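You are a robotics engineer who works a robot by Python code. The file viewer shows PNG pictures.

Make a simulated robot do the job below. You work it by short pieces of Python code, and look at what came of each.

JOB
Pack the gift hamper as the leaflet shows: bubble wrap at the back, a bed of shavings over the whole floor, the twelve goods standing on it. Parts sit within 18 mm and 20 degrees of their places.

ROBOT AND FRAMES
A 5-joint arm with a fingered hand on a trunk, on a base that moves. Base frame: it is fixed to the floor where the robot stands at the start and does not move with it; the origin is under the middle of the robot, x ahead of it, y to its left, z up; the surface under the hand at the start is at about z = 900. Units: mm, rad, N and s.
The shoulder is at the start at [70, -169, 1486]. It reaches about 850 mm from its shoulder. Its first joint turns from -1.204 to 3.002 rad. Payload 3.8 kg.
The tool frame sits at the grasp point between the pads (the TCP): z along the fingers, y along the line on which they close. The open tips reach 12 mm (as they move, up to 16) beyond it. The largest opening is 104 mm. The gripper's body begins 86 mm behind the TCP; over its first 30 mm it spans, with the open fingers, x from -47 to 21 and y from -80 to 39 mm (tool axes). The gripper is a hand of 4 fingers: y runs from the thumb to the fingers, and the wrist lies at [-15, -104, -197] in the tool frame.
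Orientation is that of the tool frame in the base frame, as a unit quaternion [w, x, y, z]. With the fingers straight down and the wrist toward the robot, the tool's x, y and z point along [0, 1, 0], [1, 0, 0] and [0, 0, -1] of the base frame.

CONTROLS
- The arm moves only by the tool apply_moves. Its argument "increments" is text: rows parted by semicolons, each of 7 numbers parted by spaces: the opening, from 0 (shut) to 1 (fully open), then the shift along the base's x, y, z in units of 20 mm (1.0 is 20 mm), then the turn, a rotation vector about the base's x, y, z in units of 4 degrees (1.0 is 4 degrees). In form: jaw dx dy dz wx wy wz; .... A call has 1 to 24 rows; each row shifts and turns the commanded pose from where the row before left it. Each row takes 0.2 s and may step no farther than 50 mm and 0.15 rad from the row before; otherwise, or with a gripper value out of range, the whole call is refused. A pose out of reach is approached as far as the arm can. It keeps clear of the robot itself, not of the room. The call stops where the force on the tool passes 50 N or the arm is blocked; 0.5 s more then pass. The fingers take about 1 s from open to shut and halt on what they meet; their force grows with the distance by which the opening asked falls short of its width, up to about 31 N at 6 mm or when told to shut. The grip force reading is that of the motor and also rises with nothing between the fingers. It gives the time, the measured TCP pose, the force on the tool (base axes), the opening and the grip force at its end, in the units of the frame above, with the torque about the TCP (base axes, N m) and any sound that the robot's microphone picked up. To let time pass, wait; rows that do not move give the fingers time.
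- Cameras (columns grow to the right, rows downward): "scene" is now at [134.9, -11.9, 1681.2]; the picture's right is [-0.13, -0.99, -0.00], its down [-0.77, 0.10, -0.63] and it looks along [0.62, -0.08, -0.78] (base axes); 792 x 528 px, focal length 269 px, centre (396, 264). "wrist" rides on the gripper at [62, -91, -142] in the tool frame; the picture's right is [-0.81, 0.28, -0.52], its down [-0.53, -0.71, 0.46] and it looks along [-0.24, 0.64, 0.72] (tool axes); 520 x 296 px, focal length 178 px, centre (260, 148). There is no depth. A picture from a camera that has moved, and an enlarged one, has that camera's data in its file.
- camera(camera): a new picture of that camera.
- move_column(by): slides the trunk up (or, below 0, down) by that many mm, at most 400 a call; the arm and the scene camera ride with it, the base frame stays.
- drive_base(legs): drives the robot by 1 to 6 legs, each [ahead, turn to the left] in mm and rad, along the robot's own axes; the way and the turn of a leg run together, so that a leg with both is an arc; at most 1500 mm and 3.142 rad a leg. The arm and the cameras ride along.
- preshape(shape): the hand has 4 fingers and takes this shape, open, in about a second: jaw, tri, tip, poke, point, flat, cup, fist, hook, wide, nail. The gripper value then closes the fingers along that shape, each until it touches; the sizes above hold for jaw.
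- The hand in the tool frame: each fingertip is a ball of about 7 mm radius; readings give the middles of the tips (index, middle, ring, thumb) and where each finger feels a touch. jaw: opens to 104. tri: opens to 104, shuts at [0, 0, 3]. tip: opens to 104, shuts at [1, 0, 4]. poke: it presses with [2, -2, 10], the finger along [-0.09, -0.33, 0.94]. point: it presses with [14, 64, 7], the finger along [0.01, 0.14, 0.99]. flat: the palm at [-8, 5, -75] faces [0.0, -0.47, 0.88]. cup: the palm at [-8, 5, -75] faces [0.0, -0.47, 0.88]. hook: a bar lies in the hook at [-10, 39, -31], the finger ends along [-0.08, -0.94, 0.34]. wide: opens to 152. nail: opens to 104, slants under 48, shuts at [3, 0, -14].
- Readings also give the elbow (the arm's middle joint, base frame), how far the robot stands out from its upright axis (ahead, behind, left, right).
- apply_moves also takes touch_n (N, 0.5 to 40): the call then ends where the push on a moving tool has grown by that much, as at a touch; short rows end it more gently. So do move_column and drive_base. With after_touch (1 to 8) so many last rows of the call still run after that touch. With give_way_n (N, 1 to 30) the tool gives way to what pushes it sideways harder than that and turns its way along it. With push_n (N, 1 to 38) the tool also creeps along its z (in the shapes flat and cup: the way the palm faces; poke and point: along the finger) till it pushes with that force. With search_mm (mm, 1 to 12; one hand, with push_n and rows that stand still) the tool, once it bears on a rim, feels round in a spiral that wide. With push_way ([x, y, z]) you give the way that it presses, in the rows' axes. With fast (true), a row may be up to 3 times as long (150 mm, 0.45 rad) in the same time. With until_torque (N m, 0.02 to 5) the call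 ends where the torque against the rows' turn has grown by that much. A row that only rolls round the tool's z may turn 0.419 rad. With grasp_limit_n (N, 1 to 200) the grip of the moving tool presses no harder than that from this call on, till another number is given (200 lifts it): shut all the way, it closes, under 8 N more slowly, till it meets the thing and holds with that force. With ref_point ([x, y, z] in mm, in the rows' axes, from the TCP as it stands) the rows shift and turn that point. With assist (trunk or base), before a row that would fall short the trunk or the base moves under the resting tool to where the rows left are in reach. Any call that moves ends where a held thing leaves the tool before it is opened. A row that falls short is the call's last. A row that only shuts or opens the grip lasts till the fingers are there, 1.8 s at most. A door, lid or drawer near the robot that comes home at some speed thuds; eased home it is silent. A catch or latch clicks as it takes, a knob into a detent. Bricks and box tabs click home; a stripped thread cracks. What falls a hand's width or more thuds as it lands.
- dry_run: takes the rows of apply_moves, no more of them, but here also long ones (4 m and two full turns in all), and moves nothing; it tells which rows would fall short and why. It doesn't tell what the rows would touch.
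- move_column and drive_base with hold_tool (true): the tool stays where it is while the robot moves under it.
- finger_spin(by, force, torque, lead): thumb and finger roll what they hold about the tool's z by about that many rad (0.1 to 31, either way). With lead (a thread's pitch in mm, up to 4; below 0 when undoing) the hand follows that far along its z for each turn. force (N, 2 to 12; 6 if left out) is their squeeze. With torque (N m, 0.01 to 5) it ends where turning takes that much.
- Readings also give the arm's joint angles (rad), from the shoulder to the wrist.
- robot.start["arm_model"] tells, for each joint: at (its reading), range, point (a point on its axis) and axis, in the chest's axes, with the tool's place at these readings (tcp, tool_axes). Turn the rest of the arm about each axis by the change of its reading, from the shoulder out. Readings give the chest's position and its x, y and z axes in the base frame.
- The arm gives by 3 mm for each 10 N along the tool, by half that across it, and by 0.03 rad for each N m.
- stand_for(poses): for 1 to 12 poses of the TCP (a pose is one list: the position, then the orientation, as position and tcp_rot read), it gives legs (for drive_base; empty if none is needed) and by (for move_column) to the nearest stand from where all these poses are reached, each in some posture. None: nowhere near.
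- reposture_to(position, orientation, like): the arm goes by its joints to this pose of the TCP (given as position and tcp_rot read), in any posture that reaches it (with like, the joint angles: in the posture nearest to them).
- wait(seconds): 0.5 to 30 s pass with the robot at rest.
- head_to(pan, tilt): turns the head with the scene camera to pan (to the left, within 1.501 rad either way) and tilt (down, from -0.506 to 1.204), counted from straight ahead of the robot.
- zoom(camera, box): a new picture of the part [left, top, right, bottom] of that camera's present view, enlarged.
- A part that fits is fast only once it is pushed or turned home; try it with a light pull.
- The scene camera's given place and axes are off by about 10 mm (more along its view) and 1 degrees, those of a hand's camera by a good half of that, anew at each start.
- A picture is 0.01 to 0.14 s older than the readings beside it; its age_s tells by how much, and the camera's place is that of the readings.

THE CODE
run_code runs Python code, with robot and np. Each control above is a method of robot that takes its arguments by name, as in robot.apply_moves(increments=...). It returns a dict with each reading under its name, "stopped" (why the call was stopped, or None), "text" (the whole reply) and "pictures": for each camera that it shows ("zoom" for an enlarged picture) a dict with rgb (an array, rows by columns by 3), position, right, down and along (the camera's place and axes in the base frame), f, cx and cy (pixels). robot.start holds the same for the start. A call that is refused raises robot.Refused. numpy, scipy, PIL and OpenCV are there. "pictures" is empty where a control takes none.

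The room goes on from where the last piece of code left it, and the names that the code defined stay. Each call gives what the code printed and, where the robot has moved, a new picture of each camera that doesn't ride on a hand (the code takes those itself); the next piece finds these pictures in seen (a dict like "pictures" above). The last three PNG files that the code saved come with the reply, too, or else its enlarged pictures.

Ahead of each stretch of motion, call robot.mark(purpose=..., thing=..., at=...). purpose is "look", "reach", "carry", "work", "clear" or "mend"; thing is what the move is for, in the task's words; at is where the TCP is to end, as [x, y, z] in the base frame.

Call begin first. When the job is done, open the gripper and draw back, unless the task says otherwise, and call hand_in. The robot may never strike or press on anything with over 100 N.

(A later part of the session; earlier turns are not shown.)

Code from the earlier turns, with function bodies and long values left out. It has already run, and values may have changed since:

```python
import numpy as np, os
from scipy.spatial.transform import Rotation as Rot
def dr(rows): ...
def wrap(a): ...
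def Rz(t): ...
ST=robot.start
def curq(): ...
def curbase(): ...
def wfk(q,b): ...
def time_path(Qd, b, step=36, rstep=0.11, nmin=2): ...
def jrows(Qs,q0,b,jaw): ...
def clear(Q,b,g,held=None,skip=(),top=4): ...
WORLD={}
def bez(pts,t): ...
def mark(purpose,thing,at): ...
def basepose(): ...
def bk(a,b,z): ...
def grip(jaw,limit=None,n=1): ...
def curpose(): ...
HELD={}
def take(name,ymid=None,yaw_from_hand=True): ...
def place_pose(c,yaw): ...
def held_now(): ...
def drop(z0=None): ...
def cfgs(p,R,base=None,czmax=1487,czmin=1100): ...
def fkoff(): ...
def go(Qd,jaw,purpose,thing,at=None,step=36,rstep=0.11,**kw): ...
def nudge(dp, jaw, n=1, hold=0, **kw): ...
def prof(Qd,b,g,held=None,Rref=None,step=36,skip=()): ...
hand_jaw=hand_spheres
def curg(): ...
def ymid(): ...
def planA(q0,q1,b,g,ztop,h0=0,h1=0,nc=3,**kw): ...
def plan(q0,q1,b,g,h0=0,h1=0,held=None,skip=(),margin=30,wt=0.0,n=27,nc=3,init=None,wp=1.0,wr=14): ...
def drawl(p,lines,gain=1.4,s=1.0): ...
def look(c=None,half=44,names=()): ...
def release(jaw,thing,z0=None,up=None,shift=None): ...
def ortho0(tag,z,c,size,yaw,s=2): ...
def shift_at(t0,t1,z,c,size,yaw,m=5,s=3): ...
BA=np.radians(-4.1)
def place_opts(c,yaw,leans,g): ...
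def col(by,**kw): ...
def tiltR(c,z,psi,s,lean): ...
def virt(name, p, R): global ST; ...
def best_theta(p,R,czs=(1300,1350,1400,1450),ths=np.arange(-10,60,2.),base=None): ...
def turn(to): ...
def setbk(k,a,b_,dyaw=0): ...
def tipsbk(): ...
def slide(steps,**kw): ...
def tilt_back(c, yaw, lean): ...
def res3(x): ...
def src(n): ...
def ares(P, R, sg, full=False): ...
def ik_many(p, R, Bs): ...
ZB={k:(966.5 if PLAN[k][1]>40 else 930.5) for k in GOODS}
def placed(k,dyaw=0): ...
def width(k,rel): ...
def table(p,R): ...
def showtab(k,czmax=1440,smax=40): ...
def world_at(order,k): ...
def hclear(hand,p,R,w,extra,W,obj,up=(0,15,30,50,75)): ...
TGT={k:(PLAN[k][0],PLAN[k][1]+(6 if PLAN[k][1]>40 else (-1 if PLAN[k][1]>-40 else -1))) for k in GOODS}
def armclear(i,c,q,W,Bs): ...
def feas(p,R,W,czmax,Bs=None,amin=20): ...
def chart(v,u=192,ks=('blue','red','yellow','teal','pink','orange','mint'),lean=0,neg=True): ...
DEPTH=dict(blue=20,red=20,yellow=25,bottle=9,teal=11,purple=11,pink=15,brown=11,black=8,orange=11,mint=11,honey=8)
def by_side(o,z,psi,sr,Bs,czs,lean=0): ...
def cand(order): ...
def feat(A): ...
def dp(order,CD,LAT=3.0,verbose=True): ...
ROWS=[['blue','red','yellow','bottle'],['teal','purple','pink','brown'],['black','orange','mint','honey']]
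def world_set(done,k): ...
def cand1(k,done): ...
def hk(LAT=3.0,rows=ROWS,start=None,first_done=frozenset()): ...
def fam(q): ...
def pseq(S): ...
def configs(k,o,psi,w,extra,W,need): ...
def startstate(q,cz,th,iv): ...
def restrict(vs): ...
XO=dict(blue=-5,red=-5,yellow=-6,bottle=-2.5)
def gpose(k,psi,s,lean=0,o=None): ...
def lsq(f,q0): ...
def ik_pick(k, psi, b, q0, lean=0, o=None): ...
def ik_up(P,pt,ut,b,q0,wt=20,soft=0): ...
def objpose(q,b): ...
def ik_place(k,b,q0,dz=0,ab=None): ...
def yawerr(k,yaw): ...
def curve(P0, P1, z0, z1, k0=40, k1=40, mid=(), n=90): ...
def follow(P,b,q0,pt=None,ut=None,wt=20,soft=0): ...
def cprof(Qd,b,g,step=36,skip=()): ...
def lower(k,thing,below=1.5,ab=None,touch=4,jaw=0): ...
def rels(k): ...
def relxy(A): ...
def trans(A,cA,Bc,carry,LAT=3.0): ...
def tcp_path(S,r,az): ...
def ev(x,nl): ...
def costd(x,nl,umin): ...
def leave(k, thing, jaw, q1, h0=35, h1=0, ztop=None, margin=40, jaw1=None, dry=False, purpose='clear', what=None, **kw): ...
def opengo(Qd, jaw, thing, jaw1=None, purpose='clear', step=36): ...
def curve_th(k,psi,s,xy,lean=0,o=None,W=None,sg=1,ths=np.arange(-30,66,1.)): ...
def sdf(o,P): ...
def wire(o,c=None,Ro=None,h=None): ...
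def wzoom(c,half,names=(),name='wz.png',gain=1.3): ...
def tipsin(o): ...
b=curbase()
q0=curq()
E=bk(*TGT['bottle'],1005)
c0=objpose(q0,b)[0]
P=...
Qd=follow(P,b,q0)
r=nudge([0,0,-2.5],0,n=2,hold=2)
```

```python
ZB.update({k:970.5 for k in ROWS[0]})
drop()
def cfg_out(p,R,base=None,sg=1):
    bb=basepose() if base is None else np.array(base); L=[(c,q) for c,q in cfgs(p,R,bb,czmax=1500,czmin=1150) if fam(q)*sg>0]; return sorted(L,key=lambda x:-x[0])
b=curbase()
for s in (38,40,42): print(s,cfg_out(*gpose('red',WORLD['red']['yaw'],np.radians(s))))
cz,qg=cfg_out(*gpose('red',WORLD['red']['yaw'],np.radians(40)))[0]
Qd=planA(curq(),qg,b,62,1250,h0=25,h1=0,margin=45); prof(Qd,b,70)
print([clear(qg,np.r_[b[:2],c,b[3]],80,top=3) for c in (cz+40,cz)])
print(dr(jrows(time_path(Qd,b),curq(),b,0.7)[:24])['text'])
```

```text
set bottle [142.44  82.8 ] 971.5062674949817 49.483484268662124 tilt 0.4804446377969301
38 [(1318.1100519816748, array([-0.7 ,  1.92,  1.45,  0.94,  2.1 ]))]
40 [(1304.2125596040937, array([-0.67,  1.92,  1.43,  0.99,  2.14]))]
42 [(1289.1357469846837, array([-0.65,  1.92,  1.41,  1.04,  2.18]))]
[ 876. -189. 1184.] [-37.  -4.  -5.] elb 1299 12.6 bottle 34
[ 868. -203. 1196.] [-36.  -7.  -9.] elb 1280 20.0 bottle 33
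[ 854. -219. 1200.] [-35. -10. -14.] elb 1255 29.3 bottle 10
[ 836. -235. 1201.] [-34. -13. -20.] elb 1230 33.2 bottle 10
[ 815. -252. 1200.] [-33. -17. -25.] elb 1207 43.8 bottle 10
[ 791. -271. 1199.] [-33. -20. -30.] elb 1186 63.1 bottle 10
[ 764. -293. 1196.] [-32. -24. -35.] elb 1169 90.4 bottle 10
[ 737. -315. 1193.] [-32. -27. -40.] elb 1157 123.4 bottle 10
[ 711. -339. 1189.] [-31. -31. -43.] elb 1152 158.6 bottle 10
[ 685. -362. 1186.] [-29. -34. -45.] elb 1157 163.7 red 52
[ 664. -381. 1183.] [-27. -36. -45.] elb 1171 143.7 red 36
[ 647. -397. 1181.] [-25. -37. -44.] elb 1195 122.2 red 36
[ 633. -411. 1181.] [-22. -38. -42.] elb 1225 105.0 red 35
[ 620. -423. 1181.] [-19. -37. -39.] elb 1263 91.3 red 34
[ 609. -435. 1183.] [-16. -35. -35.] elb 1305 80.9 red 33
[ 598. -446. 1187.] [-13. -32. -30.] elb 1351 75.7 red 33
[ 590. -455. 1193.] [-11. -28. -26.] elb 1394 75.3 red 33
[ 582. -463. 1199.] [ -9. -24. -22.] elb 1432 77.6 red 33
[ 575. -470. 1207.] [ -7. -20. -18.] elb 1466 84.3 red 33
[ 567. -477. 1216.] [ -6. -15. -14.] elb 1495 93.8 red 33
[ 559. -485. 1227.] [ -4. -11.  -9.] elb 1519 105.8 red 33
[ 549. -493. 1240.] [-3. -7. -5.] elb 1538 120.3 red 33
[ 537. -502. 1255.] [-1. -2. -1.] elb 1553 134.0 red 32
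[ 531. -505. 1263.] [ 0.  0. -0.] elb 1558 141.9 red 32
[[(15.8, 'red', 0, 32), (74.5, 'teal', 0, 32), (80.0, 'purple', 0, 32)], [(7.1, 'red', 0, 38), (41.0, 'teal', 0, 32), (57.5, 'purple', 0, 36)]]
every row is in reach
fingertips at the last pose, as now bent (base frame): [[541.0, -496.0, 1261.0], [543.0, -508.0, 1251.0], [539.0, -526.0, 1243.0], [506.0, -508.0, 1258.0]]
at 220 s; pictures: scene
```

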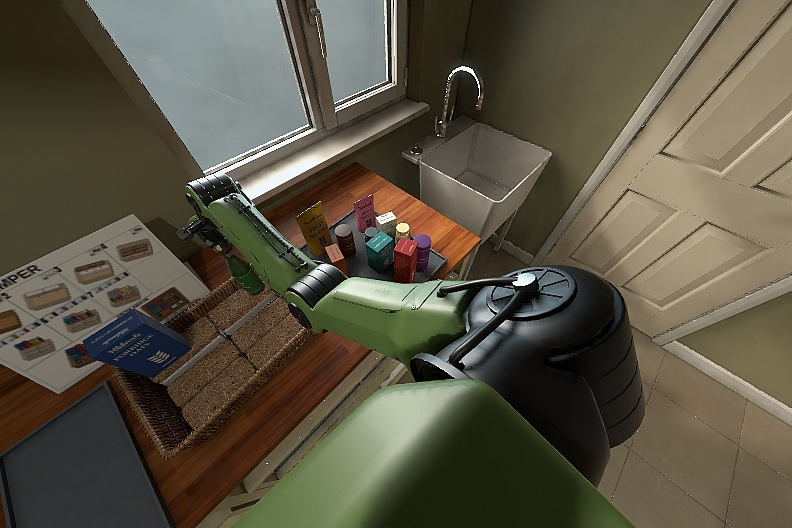

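```python
def time_path(Qd,b,step=36,rstep=0.11,nmin=2,nmax=23):
    P,R,_,_=wfk(Qd,b)
    dp=np.linalg.norm(np.diff(P,axis=0),axis=1)/step
    dr_=Rot.from_matrix(R[1:]@np.swapaxes(R[:-1],1,2)).magnitude()/rstep
    dq=np.abs(np.diff(Qd,axis=0)).max(1)/0.17
    s=np.r_[0,np.cumsum(np.maximum(np.maximum(dp,dr_),dq))+1e-9*np.arange(1,len(Qd))]
    n=max(nmin,int(np.ceil(s[-1]+0.9)))
    if nmax<n<nmax*1.22: n=nmax
    wts=np.ones(n)
    if n>=4: wts[0]=0.65;wts[-1]=0.45
    t=np.cumsum(wts)/wts.sum()*s[-1]
    return np.stack([np.interp(t,s,Qd[:,k]) for k in range(5)],1)
Qd=planA(curq(),qg,b,62,1250,h0=32,h1=0,margin=45,wr=26); prof(Qd,b,70)
assert min(c[0] for c in clear(Qd[9:],b,66))>14
r=opengo(Qd,0.6,'red box',jaw1=0.8,purpose='reach'); print(curq(),qg)
def predict(dz,names,hand=True,half=44):
    # where the tips will be after the trunk's stroke
    p,R=curpose(); t=p+np.array(ST['fingertips'])@R.T+[0,0,dz]
    for n in names:
        o=WORLD[n]; v=(t-[o['x'],o['y'],o['z1']])@Rz(o['yaw']); print(n,'tips (along d, along w, below top)',v.round(1).tolist(),'half',o['d']/2,o['w']/2)
    b=curbase(); q=curq(); off=fkoff(); print([clear(q,np.r_[b[:3]+off+[0,0,dz*f],b[3]],curg(),HELD.get('S'),top=2) for f in (0.5,0.8,1)])
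dz=gpose('red',WORLD['red']['yaw'],np.radians(40))[0][2]-ST['position'][2]; print(dz); predict(dz,['red']); look(names=['red','bottle'])
```

```text
[ 876. -189. 1187.] [-37.  -4.  -5.] elb 1300 12.6 bottle 34
[ 864. -201. 1207.] [-36.  -6.  -8.] elb 1285 23.8 bottle 33
[ 843. -214. 1210.] [-36.  -9. -11.] elb 1258 33.6 bottle 10
[ 816. -226. 1208.] [-36. -12. -15.] elb 1231 35.1 bottle 10
[ 783. -241. 1202.] [-36. -15. -19.] elb 1203 41.5 bottle 10
[ 747. -257. 1193.] [-36. -17. -24.] elb 1179 64.4 bottle 10
[ 712. -274. 1182.] [-36. -19. -28.] elb 1161 98.2 bottle 10
[ 678. -292. 1172.] [-37. -20. -32.] elb 1150 135.8 bottle 10
[ 644. -311. 1160.] [-37. -22. -35.] elb 1147 140.8 basket 33
[ 612. -332. 1149.] [-37. -23. -38.] elb 1155 137.8 basket 33
[ 586. -351. 1138.] [-36. -25. -38.] elb 1177 114.1 red 32
[ 568. -367. 1131.] [-34. -26. -37.] elb 1208 90.9 red 32
[ 555. -381. 1126.] [-31. -26. -35.] elb 1247 73.3 red 32
[ 547. -394. 1124.] [-28. -25. -33.] elb 1290 59.9 red 32
[ 541. -407. 1125.] [-24. -23. -29.] elb 1337 50.8 red 32
[ 539. -420. 1131.] [-20. -21. -25.] elb 1386 46.9 red 32
[ 541. -433. 1141.] [-16. -17. -21.] elb 1434 47.2 red 32
[ 543. -446. 1156.] [-13. -13. -16.] elb 1474 52.6 red 32
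[ 545. -458. 1175.] [-10. -10. -12.] elb 1503 62.1 red 33
[ 545. -471. 1197.] [-7. -7. -8.] elb 1524 75.5 red 33
[ 541. -485. 1221.] [-4. -4. -4.] elb 1539 96.4 red 32
[ 535. -499. 1249.] [-1. -2. -1.] elb 1552 116.3 red 32
[ 531. -505. 1263.] [0. 0. 0.] elb 1558 136.6 red 32
opengo 23 None [530.4, -506.4, 1260.8] [-0.83 -1.01 -2.  ] [0.0, 0.4, -0.1] []
[-0.67  1.91  1.43  0.98  2.14] [-0.67  1.92  1.43  0.99  2.14]
-179.88646976592486
red tips (along d, along w, below top) [[46.6, 8.7, -10.8], [47.6, -4.4, -21.5], [47.0, -20.7, -30.4], [-50.4, 2.8, -14.3]] half 26.432670167059282 26.52102792688125
[[(56.4, 'red', 0, 32), (118.4, 'purple', 0, 32)], [(14.1, 'red', 0, 32), (71.1, 'teal', 0, 32)], [(9.1, 'red', 0, 38), (41.2, 'teal', 0, 32)]]
at 227 s; pictures: scene, look.png
```

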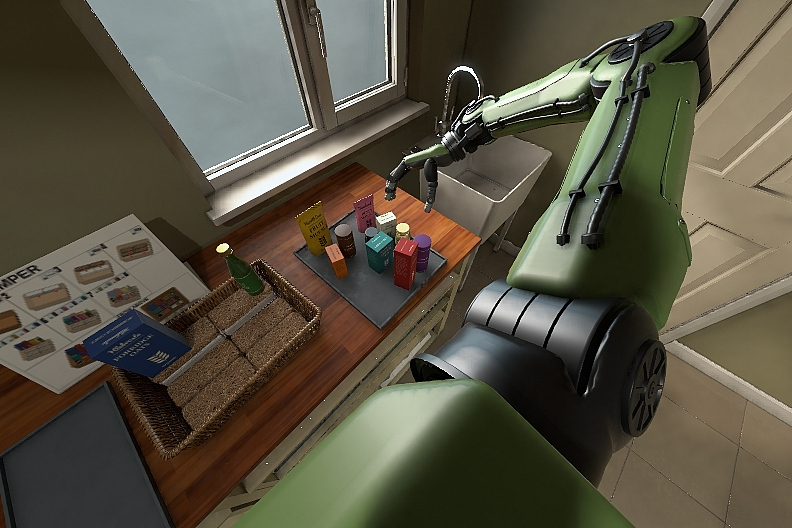

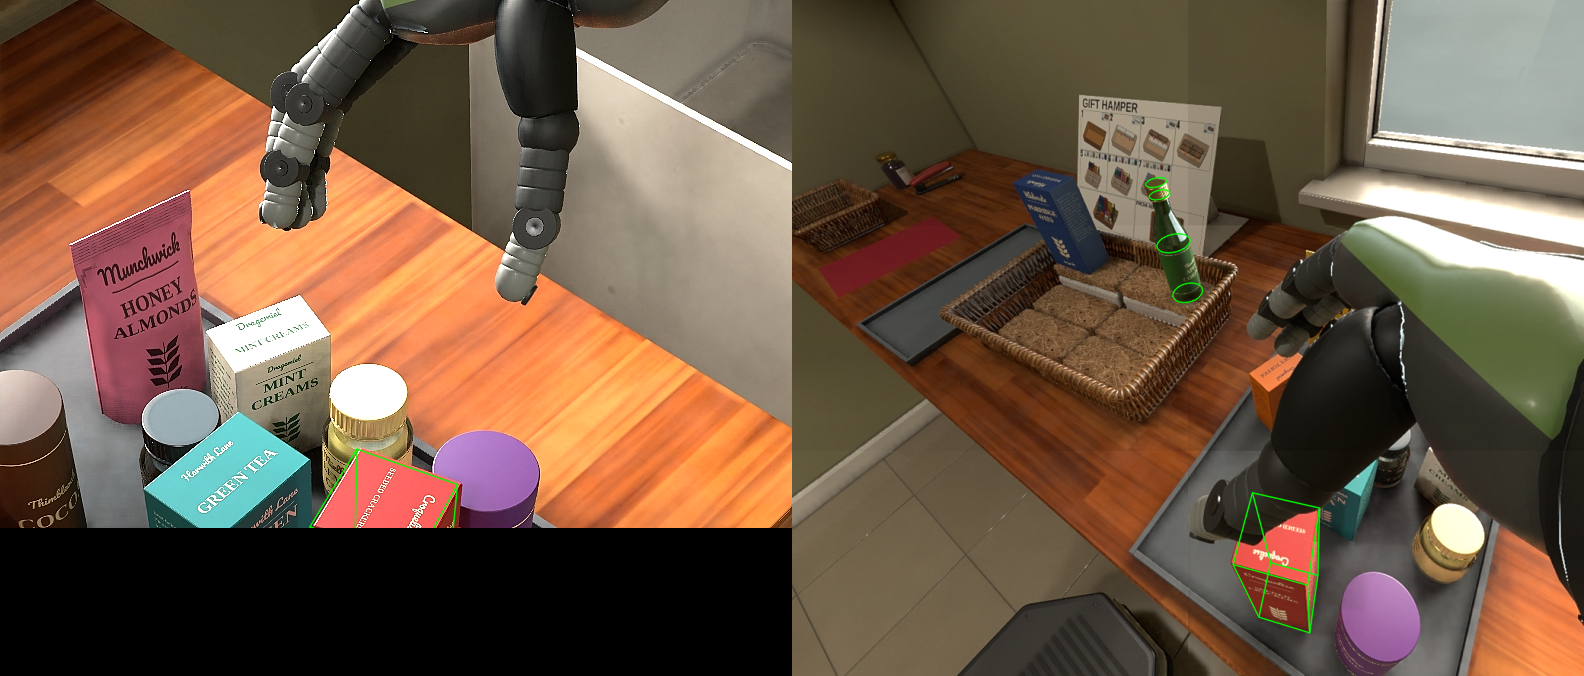

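```python
mark('reach','red box',np.array(ST['position'])+[0,0,dz])
r=col(dz); predict(0,['red'])
t=(curpose()[0]+np.array(ST['fingertips'])@curpose()[1].T-[WORLD['red']['x'],WORLD['red']['y'],0])@Rz(WORLD['red']['yaw'])
assert abs(t[0,0]+t[3,0])<12 and not ST.get('touch')
r=grip(0,15); print(r.get('touch'),r['force']); take('red',ymid()); look()
```

```text
col -179.9 stopped None pos [531.4, -504.9, 1080.8] F [0.0, 0.4, -0.2] gap 82.0 0.0 cz 1304.6 []
red tips (along d, along w, below top) [[47.9, 9.9, -10.8], [48.8, -3.1, -21.5], [48.2, -19.4, -30.5], [-49.1, 4.2, -14.5]] half 26.432670167059282 26.52102792688125
[[(7.9, 'red', 0, 38), (40.6, 'teal', 0, 32)], [(7.9, 'red', 0, 38), (40.6, 'teal', 0, 32)], [(7.9, 'red', 0, 38), (40.6, 'teal', 0, 32)]]
{'stopped': None, 'time_s': 232.1, 'position': [529.9, -507.0, 1080.5], 'tcp_rot': [-0.26, 0.605, 0.719, 0.223], 'force': [0.0, 0.2, 0.3], 'finger_gap': 48.3, 'finger_force': 15.5, 'joint angles': [-0.672, 1.913, 0.0, 1.431, 0.0, 0.986, 2.138], 'robot x, y, heading': [190.2, -30.2, -0.225], 'chest position': [189.0, -31.8, 1304.5]}
   mean force : [-0.04, -0.22, 0.0]
   touch : [[6.5, 26.1, 4.0], [-11.2, 26.6, 4.6], [-26.4, 25.2, 0.3], [1.0, -28.6, 3.6]]
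   joints allow a turn about the tool's z of : [0.0, 0.0]
[[5.8, 30.9, 3.7], [-11.1, 31.0, 4.1], [-26.1, 31.5, -0.3], [1.2, -32.5, 2.6]]
[[6.5, 26.1, 4.0], [-11.2, 26.6, 4.6], [-26.4, 25.2, 0.3], [1.0, -28.6, 3.6]] [0.0, 0.2, 0.3]
held red bottom centre in tool [-113.99   -2.32  134.12]
held at [ 483.94 -234.69] 904.4742833608943 yaw 13.815553582405748 tilt 1.7075472925031877e-06
at 232 s; pictures: scene, look.png
```

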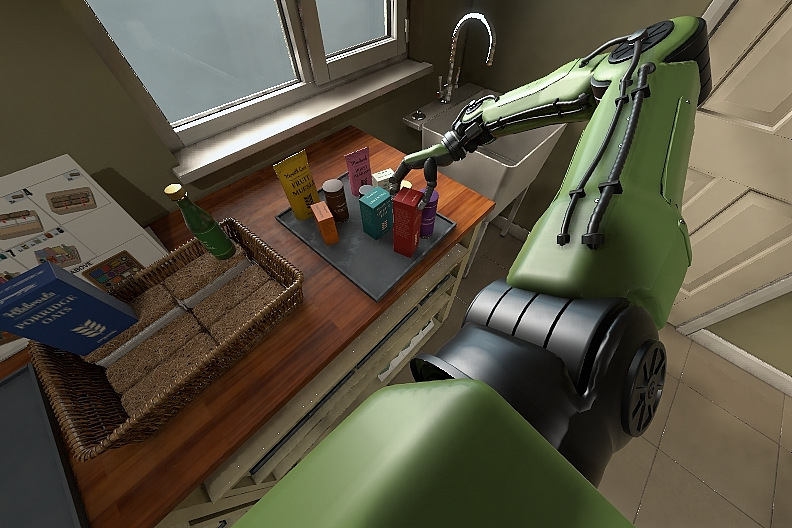

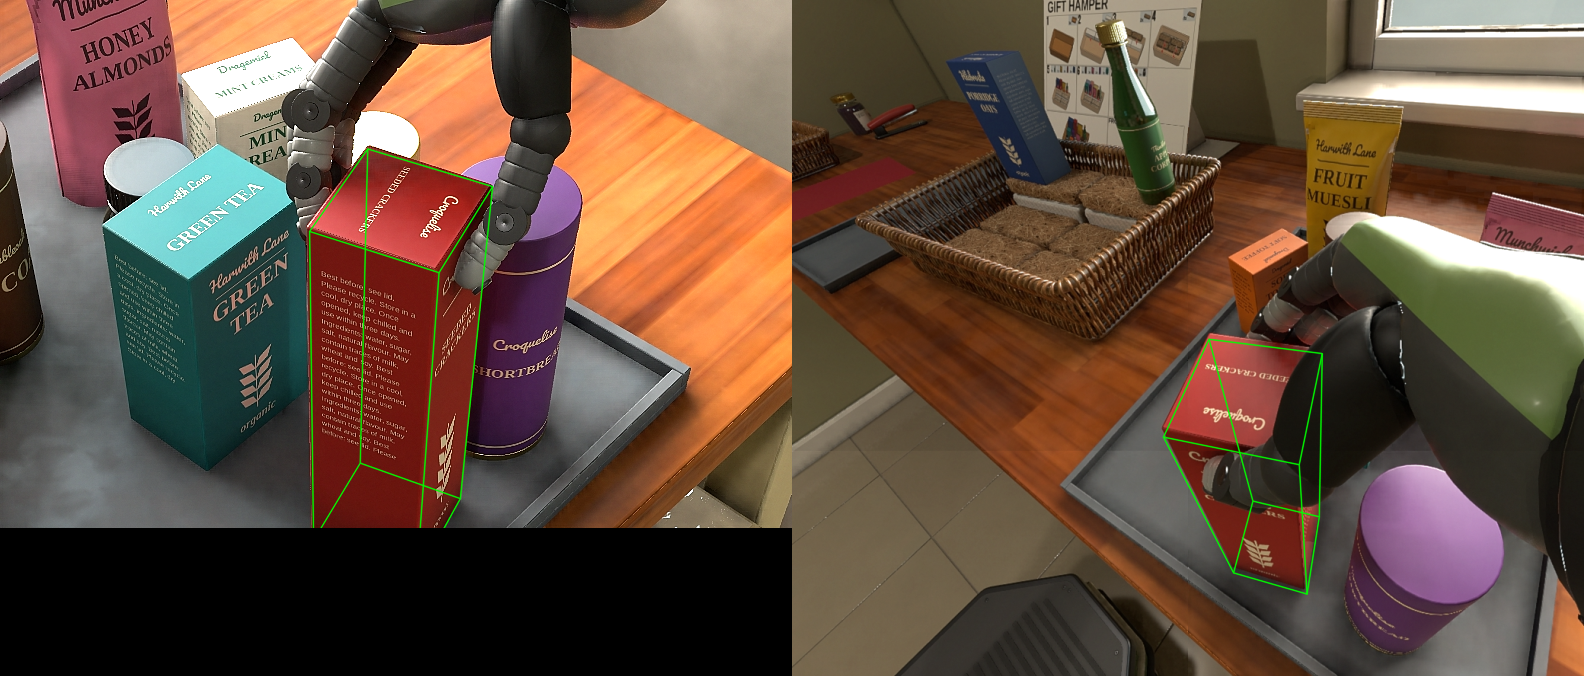

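```python
def place_cfgs(k,ths,sg=1,dyaw=0,ab=None,lean=None):
    y=placed(k)['yaw']; cur=held_now()[1] if lean is None else lean; out=[]
    # of the two ways round, the one asked by PL[k]
    R0=Rz(y)@HELD['Ro'].T; hy=np.arctan2(R0[1,1],R0[0,1]); y=y+np.round(wrap(PL[k]-hy)/np.pi)*np.pi
    p,R=place_pose(bk(*(TGT[k] if ab is None else ab),ZB[k]),y+np.radians(dyaw)); bb=basepose()
    for t in ths: out+=[(t,round(c),q) for c,q in cfg_out(p,R,[bb[0],bb[1],np.radians(t)],sg)]
    return out
def sweep(th1,cz,q=None,g=None):
    b=curbase(); q=curq() if q is None else q; g=curg() if g is None else g
    return min(clear(q,np.r_[b[:2],cz,t],g,HELD.get('S'),top=1)[0]+(round(np.degrees(t)),) for t in np.linspace(b[3],np.radians(th1),30))
PL=dict(red=BA,yellow=BA); TGT['red']=(-34.5,84)
for x in place_cfgs('red',[40,41,42,43,44,45,46]): print(x)
print(sweep(43,1485),[clear(curq(),curbase()+[0,0,h,0],curg(),HELD['S'],top=2) for h in (20,60,100)])
```

```text
(40, 1408, array([-0.67,  1.89,  1.8 , -0.28,  2.87]))
(41, 1418, array([-0.67,  1.84,  1.79, -0.29,  2.83]))
(42, 1429, array([-0.67,  1.79,  1.78, -0.29,  2.8 ]))
(43, 1440, array([-0.67,  1.74,  1.77, -0.29,  2.76]))
(44, 1451, array([-0.67,  1.7 ,  1.75, -0.29,  2.72]))
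(45, 1462, array([-0.67,  1.65,  1.74, -0.29,  2.69]))
(46, 1473, array([-0.66,  1.6 ,  1.72, -0.28,  2.65]))
(48.6, 'purple', 0, 58, -13) [[(22.0, 'counter', 0, 61), (26.4, 'purple', 0, 58)], [(26.4, 'purple', 0, 58), (53.6, 'teal', 0, 66)], [(26.4, 'purple', 0, 58), (53.6, 'teal', 0, 60)]]
at 232 s; pictures: none, as the robot has not moved
```

```python
pT=place_pose(bk(*TGT['red'],ZB['red']),BA)[0]
mark('carry','red box',pT); col(1486-curbase()[2]); print(ST['force']); turn(np.radians(42))
b=curbase(); (t_,cz1,q1),=place_cfgs('red',[np.degrees(b[3])]); print(cz1,q1)
Qd=plan(curq(),q1,b,curg(),held=HELD['S'],margin=25,wt=15,nc=2); cprof(Qd,b,curg())
look(held_now()[0]+[0,0,90],56,names=['blue','bottle'])
```

```text
col 181.5 stopped None pos [530.3, -506.6, 1260.5] F [0.6, -0.1, -1.5] gap 48.3 14.8 cz 1485.5 [('touch', [[5.9, 26.5, 4.8], [-10.9, 26.4, 4.1], [-27.9, 24.7, 0.1], [0.6, -28.0, 3.7]])]
[0.6, -0.1, -1.5]
turn None [190.  -33.4] 41.94803444465414 [773.7, -27.5, 1262.4]
1428 [-0.67  1.8   1.78 -0.29  2.8 ]
[ 783.  -30. 1079.] yaw -25 tilt 0.1 [-0.67  1.89  1.43  0.94  2.17] [(64.2, 'blue', 66), (115.4, 'basket', 59)]
[ 797.  -30. 1070.] yaw -32 tilt 0.1 [-0.66  1.85  1.44  0.85  2.21] [(59.2, 'blue', 66), (105.0, 'A2', 60)]
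[ 810.  -31. 1060.] yaw -38 tilt 0.1 [-0.66  1.82  1.45  0.76  2.25] [(56.1, 'blue', 67), (94.1, 'A2', 60)]
[ 823.  -32. 1051.] yaw -44 tilt 0.1 [-0.65  1.79  1.46  0.66  2.3 ] [(42.5, 'blue', 67), (85.0, 'A2', 60)]
[ 836.  -33. 1043.] yaw 40 tilt 0.1 [-0.65  1.76  1.48  0.56  2.34] [(32.4, 'blue', 73), (74.0, 'basket', 60)]
[ 848.  -35. 1035.] yaw 34 tilt 0.1 [-0.65  1.74  1.5   0.46  2.39] [(28.7, 'blue', 73), (60.2, 'basket', 60)]
[ 859.  -35. 1028.] yaw 27 tilt 0.0 [-0.64  1.72  1.53  0.35  2.44] [(28.8, 'blue', 73), (48.0, 'basket', 60)]
[ 868.  -35. 1023.] yaw 21 tilt 0.0 [-0.64  1.71  1.57  0.22  2.49] [(29.7, 'blue', 73), (38.2, 'basket', 60)]
[ 876.  -33. 1020.] yaw 15 tilt 0.1 [-0.64  1.71  1.61  0.09  2.56] [(29.2, 'blue', 73), (31.8, 'basket', 60)]
[ 882.  -28. 1021.] yaw 9 tilt 0.2 [-0.65  1.73  1.67 -0.06  2.64] [(26.0, 'blue', 73), (29.8, 'basket', 60)]
[ 884.  -19. 1025.] yaw 3 tilt 0.1 [-0.66  1.77  1.75 -0.22  2.74] [(19.5, 'blue', 73), (30.5, 'basket', 60)]
[ 884.  -14. 1028.] yaw -0 tilt 0.0 [-0.67  1.8   1.78 -0.29  2.8 ] [(14.5, 'blue', 71), (34.2, 'basket', 60)]
held at [-11.43 -24.67] 1086.374170642483 yaw 68.64085122665135 tilt 0.09196559796419727
at 238 s; pictures: scene, look.png
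```

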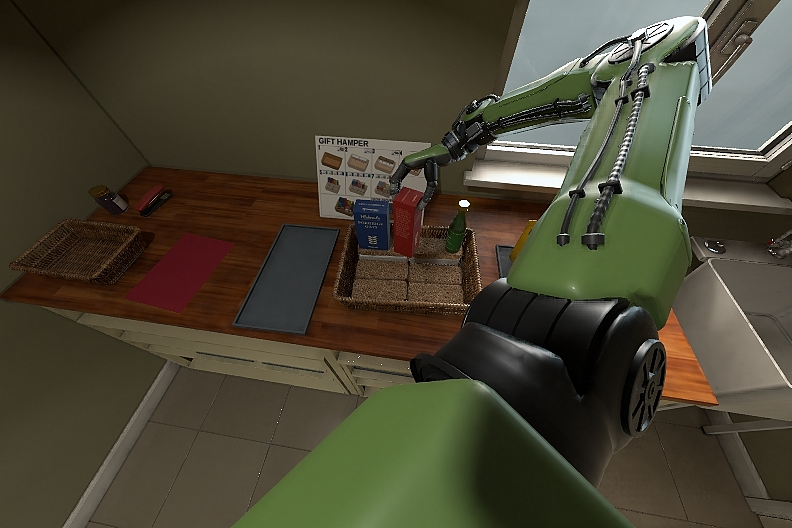

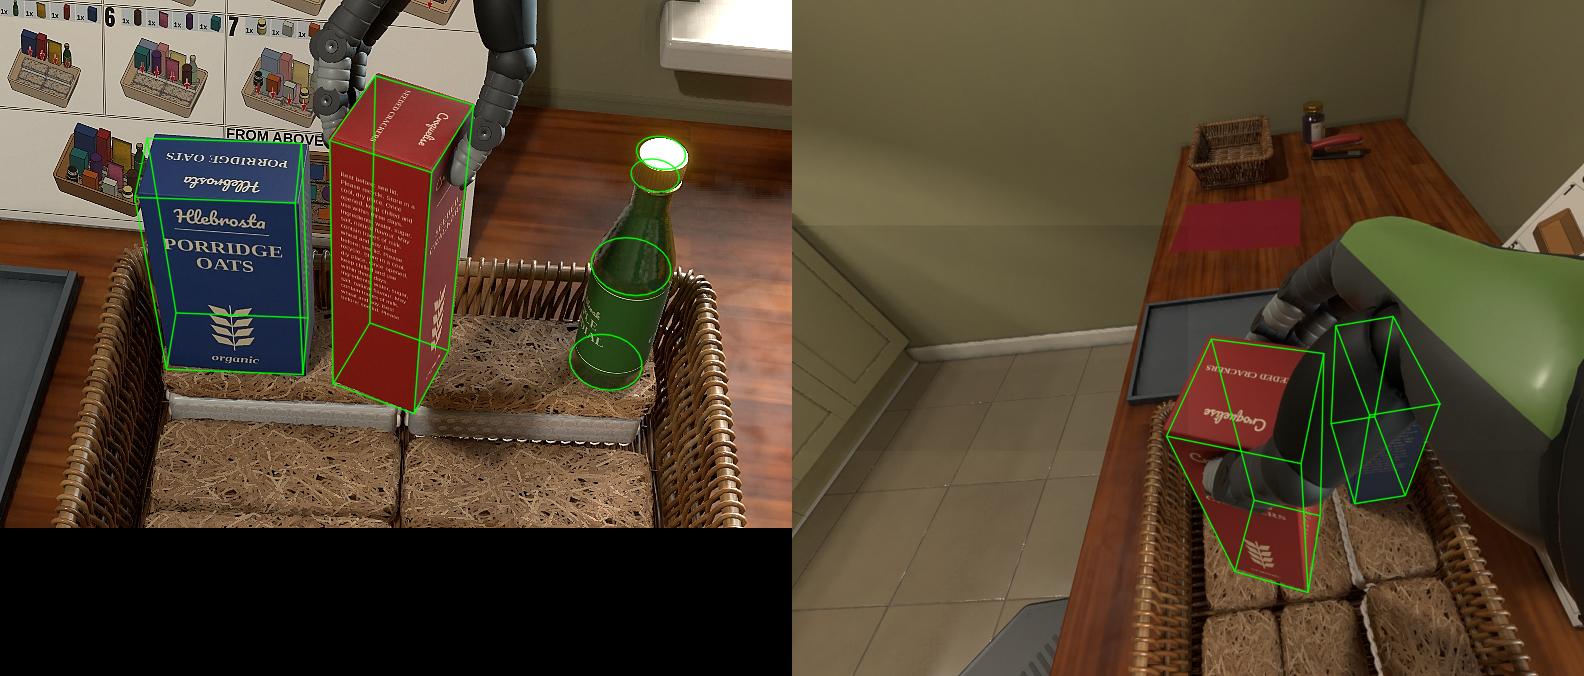

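```python
setbk('blue',-122.8,85,90.5)
r=go(Qd,0,'carry','red box',at=pT,step=30)
look(held_now()[0]+[0,0,70],50,names=['blue']); dz=ZB['red']-held_now()[0][2]; print(dz); predict(dz+2,[])
```

```text
go 12 rows; stopped None pos [ 884.4  -11.2 1203.9] err [-0.68  1.76 -0.15] rot err [ 0.02 -0.33 -0.2 ] F [-0.2, 0.2, -1.5] gap 46.9 15.1 cz 1486.0 [('touch', [[5.5, 25.2, 4.1], [-11.0, 26.2, 3.6], [-27.3, 25.3, -0.4], [-0.3, -28.2, 3.1]])]
held at [-36.36  84.19] 1027.86930155165 yaw -0.20269045560755072 tilt 0.32968201717914936
-57.369301551650096
[[(10.3, 'blue', 0, 71), (22.0, 'basket', 0, 61)], [(10.3, 'blue', 0, 77), (17.4, 'A2', 0, 59)], [(6.4, 'A2', 0, 59), (10.3, 'blue', 0, 77)]]
at 240 s; pictures: scene, look.png
```

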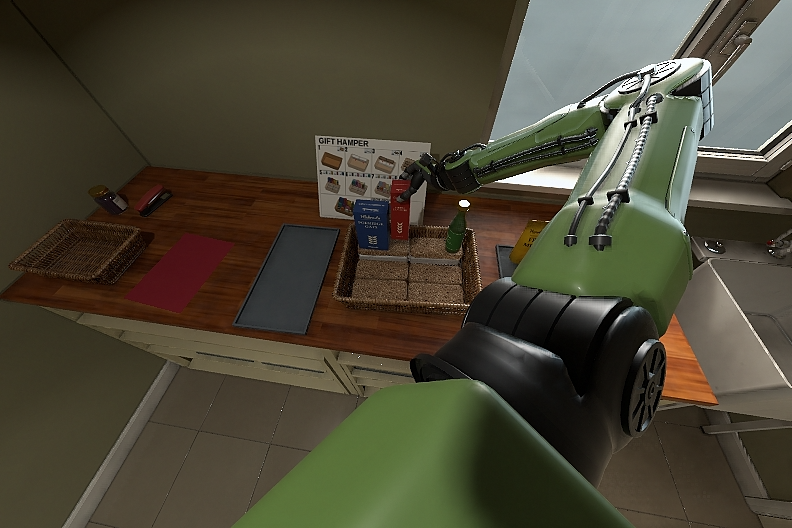

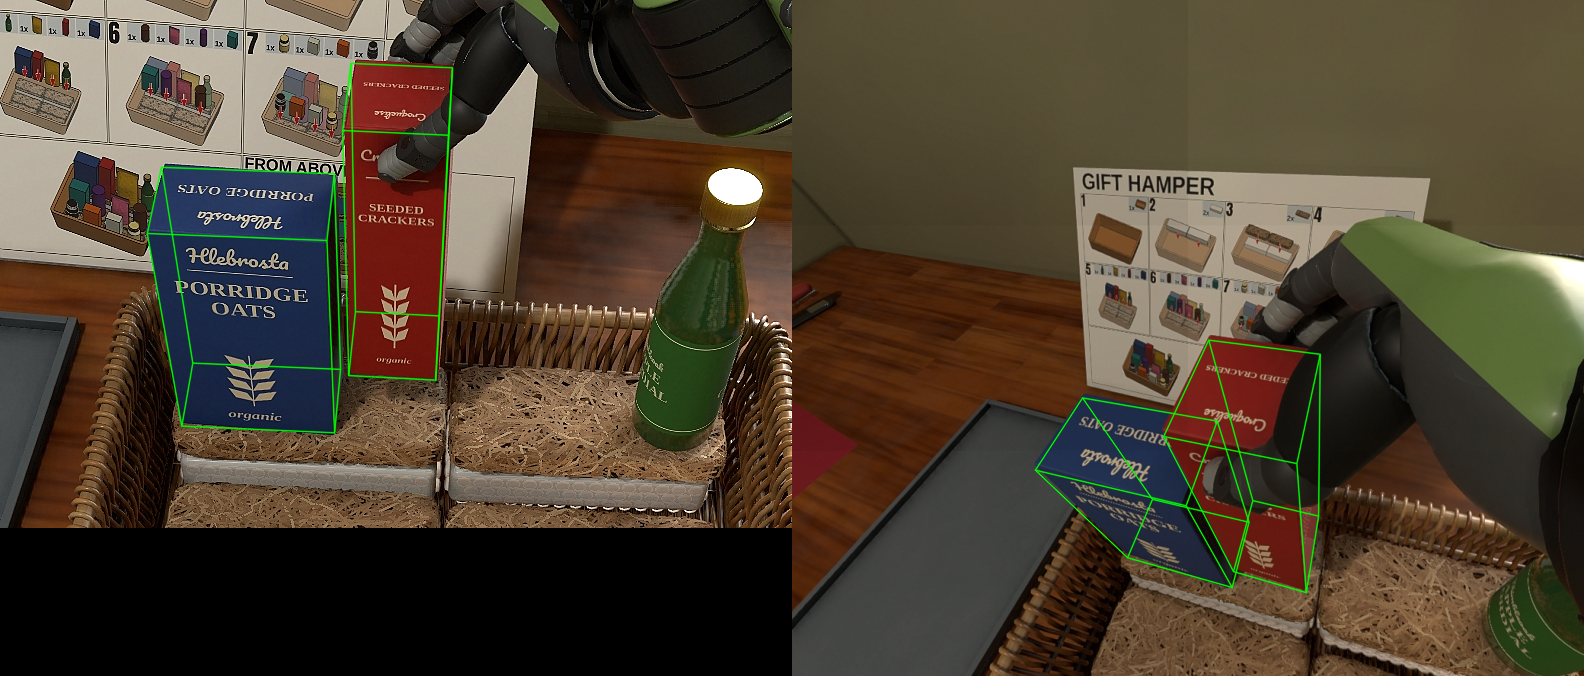

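```python
print(clear(curq(),curbase()+[0,0,dz,0],curg(),None,top=4))
r=col(dz-1.5,touch_n=4); print(r['torque']); look(held_now()[0]+[0,0,70],50,names=['blue'])
```

```text
[(23.4, 'blue', 0, 10), (70.7, 'bottle', 0, 50), (97.9, 'leaflet', 0, 15), (123.7, 'basket', 0, 32)]
col -58.9 stopped None pos [884.5, -12.4, 1146.7] F [0.0, 0.4, -1.1] gap 46.9 15.0 cz 1427.5 [('touch', [[7.8, 25.8, 3.5], [-11.3, 26.1, 4.3], [-28.5, 25.2, 0.8], [0.3, -27.7, 3.0]])]
[-0.03, -0.02, -0.01]
held at [-35.08  84.47] 970.6695952855518 yaw -0.12377889015323268 tilt 0.35515594966267816
at 245 s; pictures: scene, look.png
```

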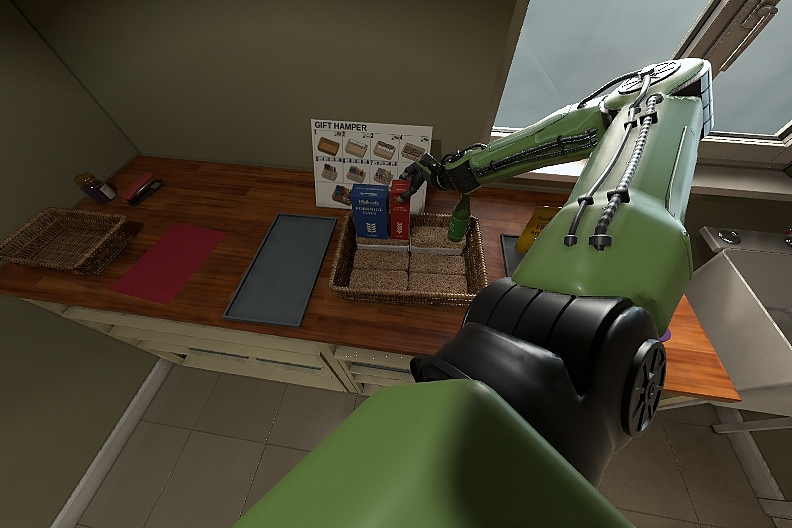

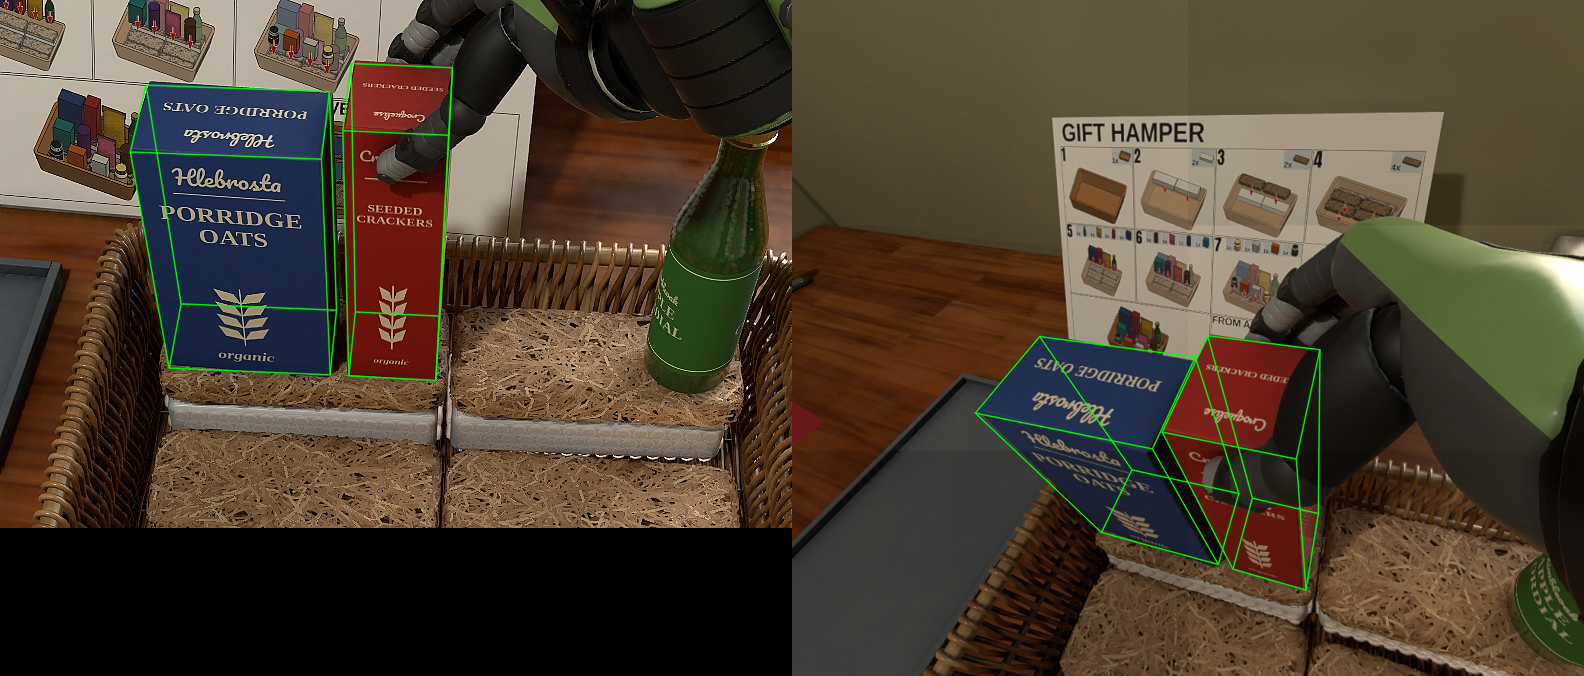

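```python
release(0.8,'red box')
xy=basepose()[:2]; XO['yellow']=-4; DEPTH['yellow']=20; TGT['yellow']=(55,84)
W=dict(WORLD); W.pop('yellow')
for s in (22,26,30,34):
    A={t:(c,q) for t,c,q in curve_th('yellow',WORLD['yellow']['yaw'],s,xy)}; Bq={t:(c,q) for t,c,q in curve_th('yellow',BA,s,xy,o=placed('yellow'))}
    h=hclear(hand_jaw,*gpose('yellow',BA,np.radians(s),0,placed('yellow')),12,24,W,placed('yellow'))
    print('s',s,h)
    for t in sorted(Bq)[:8]:
        if t in A: print('  ',t,A[t][0],A[t][1].round(2),Bq[t][0],Bq[t][1].round(2))
```

```text
set red [-35.08  84.47] 970.6695952855518 -0.1237788901532311 tilt 0.35515594966267816
open [[6.7, 47.7, 4.0], [-11.4, 49.1, 4.5], [-28.3, 49.4, 1.0], [-0.1, -50.7, 3.1]] None [-0.2, 1.2, 0.9] []
col 59.8 stopped None pos [883.3, -11.6, 1204.7] F [-0.2, -0.7, -0.6] gap 83.5 0.1 cz 1487.1 []
s 22 (26.810985301216725, 'bottle', 10.402315745888629)
   33.0 1419 [-0.84  1.56  0.81  0.61  2.32] 1462 [-0.93  2.16  1.72 -0.3   2.89]
   34.0 1425 [-0.84  1.53  0.79  0.62  2.31] 1469 [-0.93  2.12  1.72 -0.31  2.87]
   35.0 1429 [-0.84  1.51  0.77  0.63  2.3 ] 1475 [-0.93  2.09  1.72 -0.32  2.85]
   36.0 1434 [-0.84  1.49  0.74  0.64  2.29] 1481 [-0.93  2.05  1.71 -0.32  2.83]
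s 26 (21.45394127988294, 'bottle', 10.036052635190732)
   31.0 1393 [-0.81  1.59  0.8   0.68  2.36] 1429 [-0.84  2.16  1.74 -0.24  2.9 ]
   32.0 1399 [-0.81  1.56  0.78  0.69  2.35] 1437 [-0.85  2.12  1.74 -0.25  2.88]
   33.0 1405 [-0.8   1.54  0.75  0.7   2.34] 1445 [-0.85  2.08  1.74 -0.26  2.85]
   34.0 1410 [-0.8   1.52  0.73  0.71  2.33] 1453 [-0.85  2.05  1.73 -0.27  2.83]
   35.0 1415 [-0.8   1.5   0.71  0.72  2.32] 1461 [-0.86  2.01  1.73 -0.27  2.81]
   36.0 1419 [-0.8   1.47  0.68  0.74  2.31] 1468 [-0.86  1.97  1.72 -0.28  2.78]
   37.0 1423 [-0.79  1.45  0.66  0.75  2.3 ] 1475 [-0.86  1.93  1.71 -0.28  2.76]
   38.0 1427 [-0.79  1.43  0.63  0.77  2.29] 1483 [-0.86  1.9   1.71 -0.29  2.73]
s 30 (16.060957779231522, 'bottle', 9.685373633587002)
   30.0 1370 [-0.77  1.6   0.77  0.77  2.4 ] 1403 [-0.77  2.13  1.75 -0.19  2.9 ]
   31.0 1376 [-0.77  1.58  0.74  0.78  2.39] 1413 [-0.77  2.09  1.75 -0.2   2.87]
   32.0 1382 [-0.76  1.55  0.72  0.79  2.38] 1422 [-0.78  2.05  1.75 -0.21  2.85]
   33.0 1388 [-0.76  1.53  0.7   0.8   2.37] 1431 [-0.79  2.01  1.74 -0.22  2.82]
   34.0 1393 [-0.76  1.51  0.67  0.81  2.36] 1440 [-0.79  1.97  1.73 -0.23  2.79]
   35.0 1398 [-0.76  1.49  0.65  0.82  2.35] 1449 [-0.79  1.93  1.73 -0.23  2.77]
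   36.0 1402 [-0.76  1.47  0.62  0.84  2.34] 1458 [-0.79  1.89  1.72 -0.24  2.74]
   37.0 1406 [-0.76  1.45  0.59  0.85  2.33] 1466 [-0.8   1.85  1.71 -0.24  2.71]
s 34 (10.637668084856887, 'bottle', 9.351625041744114)
   30.0 1350 [-0.72  1.59  0.71  0.86  2.43] 1388 [-0.71  2.06  1.76 -0.15  2.88]
   31.0 1357 [-0.72  1.57  0.69  0.87  2.42] 1399 [-0.71  2.02  1.75 -0.16  2.85]
   32.0 1363 [-0.72  1.55  0.67  0.88  2.41] 1409 [-0.72  1.98  1.75 -0.17  2.82]
   33.0 1369 [-0.72  1.52  0.64  0.89  2.4 ] 1420 [-0.73  1.94  1.74 -0.18  2.79]
   34.0 1374 [-0.72  1.5   0.61  0.9   2.39] 1430 [-0.73  1.9   1.73 -0.18  2.76]
   35.0 1378 [-0.72  1.48  0.59  0.92  2.38] 1440 [-0.73  1.86  1.72 -0.19  2.73]
   36.0 1382 [-0.72  1.46  0.56  0.94  2.37] 1450 [-0.74  1.82  1.71 -0.19  2.7 ]
   37.0 1385 [-0.72  1.44  0.53  0.95  2.37] 1459 [-0.74  1.78  1.7  -0.19  2.67]
at 248 s; pictures: scene
```

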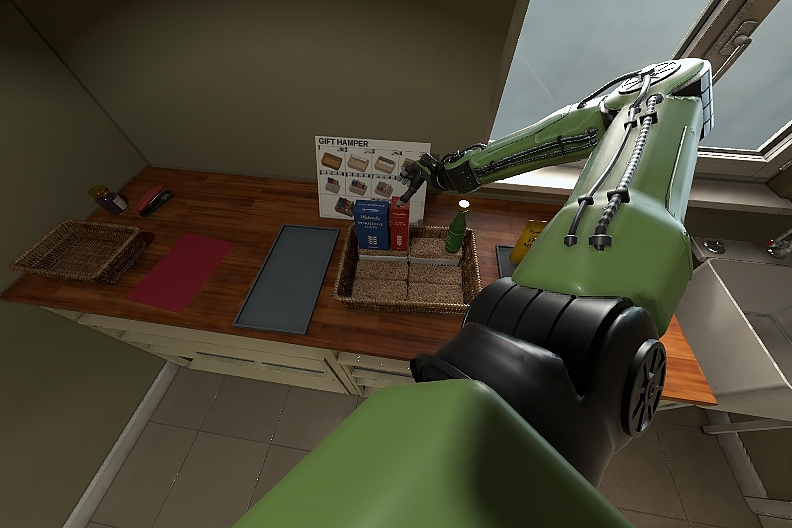

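```python
print(sweep(32.5,1487))
b=np.r_[xy,1486,np.radians(32.5)]
(cz0,qg),=cfg_out(*gpose('yellow',WORLD['yellow']['yaw'],np.radians(27)),b[[0,1,3]]); print(cz0,qg)
virt('yellow',*wfk(qg,np.r_[xy,cz0,b[3]])[:2]); oy=WORLD.pop('yellow')
(t_,cz1,q1),=place_cfgs('yellow',[32.5]); print(cz1,q1)
def via_init(q0,q1,b,vias,nc,pt=None):
    # a first guess through the given places of the held thing's foot
    c0=objpose(q0,b)[0];c1=objpose(q1,b)[0]; P=bez([c0,*vias,c1],np.linspace(0,1,15)); t=np.linspace(0,1,15)
    Q=np.array([q0]+[ik_up(P[i],HELD['ct'],HELD['Ro'][:,2],b,q0+(q1-q0)*t[i],wt=5) for i in range(1,14)]+[q1])
    N=nc+4; Bm=bez(list(np.eye(N)),t); A=Bm[:,1:-1]; rhs=Q-Bm[:,:1]*q0-Bm[:,-1:]*q1; L=np.linspace(q0,q1,N)[1:-1]
    return np.linalg.solve(A.T@A+0.002*np.eye(N-2),A.T@rhs+0.002*L)
Qc=plan(qg,q1,b,14,held=HELD['S'],margin=26,wt=4,nc=4,n=35,init=via_init(qg,q1,b,[np.array([800,-400,1070.]),bk(230,-60,1060),bk(55,-60,1040),bk(55,0,1020)],4)); cprof(Qc,b,14)
WORLD['yellow']=oy; HELD.clear()
```

```text
(27.9, 'red', 0, 32, 42)
1398.0068145784776 [-0.79  1.55  0.75  0.72  2.35]
1438 [-0.83  2.08  1.74 -0.25  2.86]
[ 869. -443.  996.] yaw 1 tilt 0.4 [-0.8   1.57  0.77  0.75  2.32] [(39.0, 'brown', 58), (59.0, 'orange', 60)]
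[ 868. -416. 1002.] yaw 7 tilt 0.3 [-0.79  1.59  0.8   0.8   2.27] [(42.6, 'brown', 58), (56.6, 'orange', 60)]
[ 866. -391. 1007.] yaw 14 tilt 0.6 [-0.79  1.61  0.83  0.85  2.22] [(54.3, 'brown', 58), (57.3, 'orange', 59)]
[ 860. -370. 1013.] yaw 20 tilt 0.7 [-0.79  1.64  0.85  0.9   2.17] [(51.6, 'basket', 65), (57.2, 'orange', 59)]
[ 851. -348. 1018.] yaw 26 tilt 1.4 [-0.8   1.67  0.88  0.95  2.14] [(34.5, 'basket', 65), (59.9, 'orange', 59)]
[ 838. -324. 1023.] yaw 32 tilt 2.8 [-0.81  1.71  0.92  1.    2.11] [(25.3, 'basket', 65), (60.3, 'bottle', 65)]
[ 821. -295. 1029.] yaw 37 tilt 4.8 [-0.82  1.74  0.97  1.04  2.1 ] [(25.9, 'basket', 65), (47.2, 'bottle', 65)]
[ 800. -260. 1033.] yaw 42 tilt 7.4 [-0.83  1.78  1.04  1.06  2.1 ] [(28.8, 'basket', 63), (43.7, 'bottle', 74)]
[ 781. -226. 1034.] yaw 46 tilt 9.7 [-0.82  1.81  1.13  1.04  2.11] [(25.9, 'basket', 62), (36.1, 'bottle', 73)]
[ 766. -191. 1032.] yaw 47 tilt 11.1 [-0.81  1.82  1.24  0.97  2.13] [(25.1, 'bottle', 72), (25.6, 'basket', 66)]
[ 758. -158. 1024.] yaw 46 tilt 11.1 [-0.79  1.83  1.36  0.83  2.16] [(24.1, 'bottle', 28), (24.5, 'basket', 58)]
[ 759. -134. 1014.] yaw 43 tilt 9.9 [-0.78  1.84  1.47  0.67  2.2 ] [(26.1, 'bottle', 28), (38.2, 'basket', 58)]
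[ 766. -119. 1006.] yaw 38 tilt 8.3 [-0.78  1.86  1.56  0.51  2.25] [(33.1, 'bottle', 26), (43.0, 'A1', 62)]
[ 778. -112. 1002.] yaw 32 tilt 7.0 [-0.78  1.88  1.63  0.35  2.32] [(34.7, 'bottle', 82), (35.4, 'A1', 62)]
[ 791. -108. 1001.] yaw 26 tilt 6.1 [-0.78  1.9   1.67  0.23  2.41] [(29.8, 'bottle', 82), (31.4, 'A1', 62)]
[ 806. -106. 1002.] yaw 20 tilt 5.4 [-0.79  1.94  1.69  0.11  2.51] [(24.3, 'bottle', 82), (31.3, 'A1', 62)]
[ 824. -104. 1006.] yaw 14 tilt 4.4 [-0.8   1.98  1.71  0.01  2.61] [(18.8, 'bottle', 72), (21.1, 'red', 75)]
[ 844. -104. 1010.] yaw 8 tilt 3.1 [-0.81  2.02  1.73 -0.09  2.71] [(15.3, 'bottle', 72), (16.5, 'red', 65)]
[ 866. -103. 1016.] yaw 2 tilt 1.1 [-0.82  2.06  1.74 -0.2   2.81] [(14.2, 'bottle', 76), (16.4, 'red', 65)]
[ 877. -103. 1019.] yaw -0 tilt 0.0 [-0.83  2.08  1.74 -0.25  2.86] [(14.1, 'bottle', 76), (16.5, 'red', 65)]
at 248 s; pictures: none, as the robot has not moved
```

```python
pG,RG=gpose('yellow',WORLD['yellow']['yaw'],np.radians(27))
mark('reach','yellow pouch',pG); turn(np.radians(32.5))
b=curbase(); (cz0,qg),=cfg_out(pG,RG); print(cz0,qg)
Qd=planA(curq(),qg,b,70,1230,margin=38); prof(Qd,b,70)
assert clear(Qd,b,70,top=1)[0][0]>22
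r=go(Qd,lambda n:list(np.interp(np.arange(n),[0,n*0.6],[0.76,0.45])),'reach','yellow pouch',at=pG)
dz=pG[2]-ST['position'][2]; print(dz); predict(dz,['yellow']); look(np.array([870,-455,1050.]),names=['yellow','red'])
```

```text
turn None [189.1 -32.6] 32.52040941662392 [877.1, -125.4, 1204.4]
1400.2808165237566 [-0.79  1.55  0.76  0.71  2.35]
[ 893. -142. 1210.] [13. -3. -6.] elb 1526 39.2 bottle 32
[ 913. -171. 1215.] [13. -2. -4.] elb 1525 38.7 bottle 33
[ 925. -203. 1217.] [12. -2. -3.] elb 1522 36.8 bottle 33
[ 931. -238. 1213.] [11. -1. -2.] elb 1516 37.4 bottle 33
[ 930. -273. 1206.] [ 9. -1. -1.] elb 1507 47.7 bottle 33
[ 924. -307. 1197.] [ 7. -1. -1.] elb 1498 70.8 bottle 33
[ 916. -341. 1188.] [ 6. -1. -0.] elb 1489 99.6 bottle 33
[ 905. -373. 1180.] [ 4. -0. -0.] elb 1481 86.3 yellow 33
[ 892. -406. 1173.] [ 3. -0.  0.] elb 1472 72.9 yellow 33
[ 878. -437. 1166.] [1. 0. 0.] elb 1464 67.1 yellow 32
[ 871. -452. 1163.] [ 0.  0. -0.] elb 1461 62.0 yellow 32
go 11 rows; stopped None pos [ 870.4 -452.5 1162.7] err [-0.52 -0.91 -0.77] rot err [ 0.04  0.11 -0.12] F [-0.3, 0.4, -0.8] gap 46.2 0.0 cz 1487.0 []
-86.05145915370281
yellow tips (along d, along w, below top) [[30.2, 9.3, -19.6], [30.9, -5.7, -27.5], [30.9, -20.5, -31.2], [-31.4, 4.5, -21.1]] half 27.0 47.0
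[[(24.1, 'yellow', 0, 32), (101.4, 'brown', 0, 33)], [(19.4, 'yellow', 0, 32), (80.0, 'brown', 0, 33)], [(15.0, 'yellow', 0, 32), (67.3, 'brown', 0, 33)]]
at 252 s; pictures: scene, look.png
```

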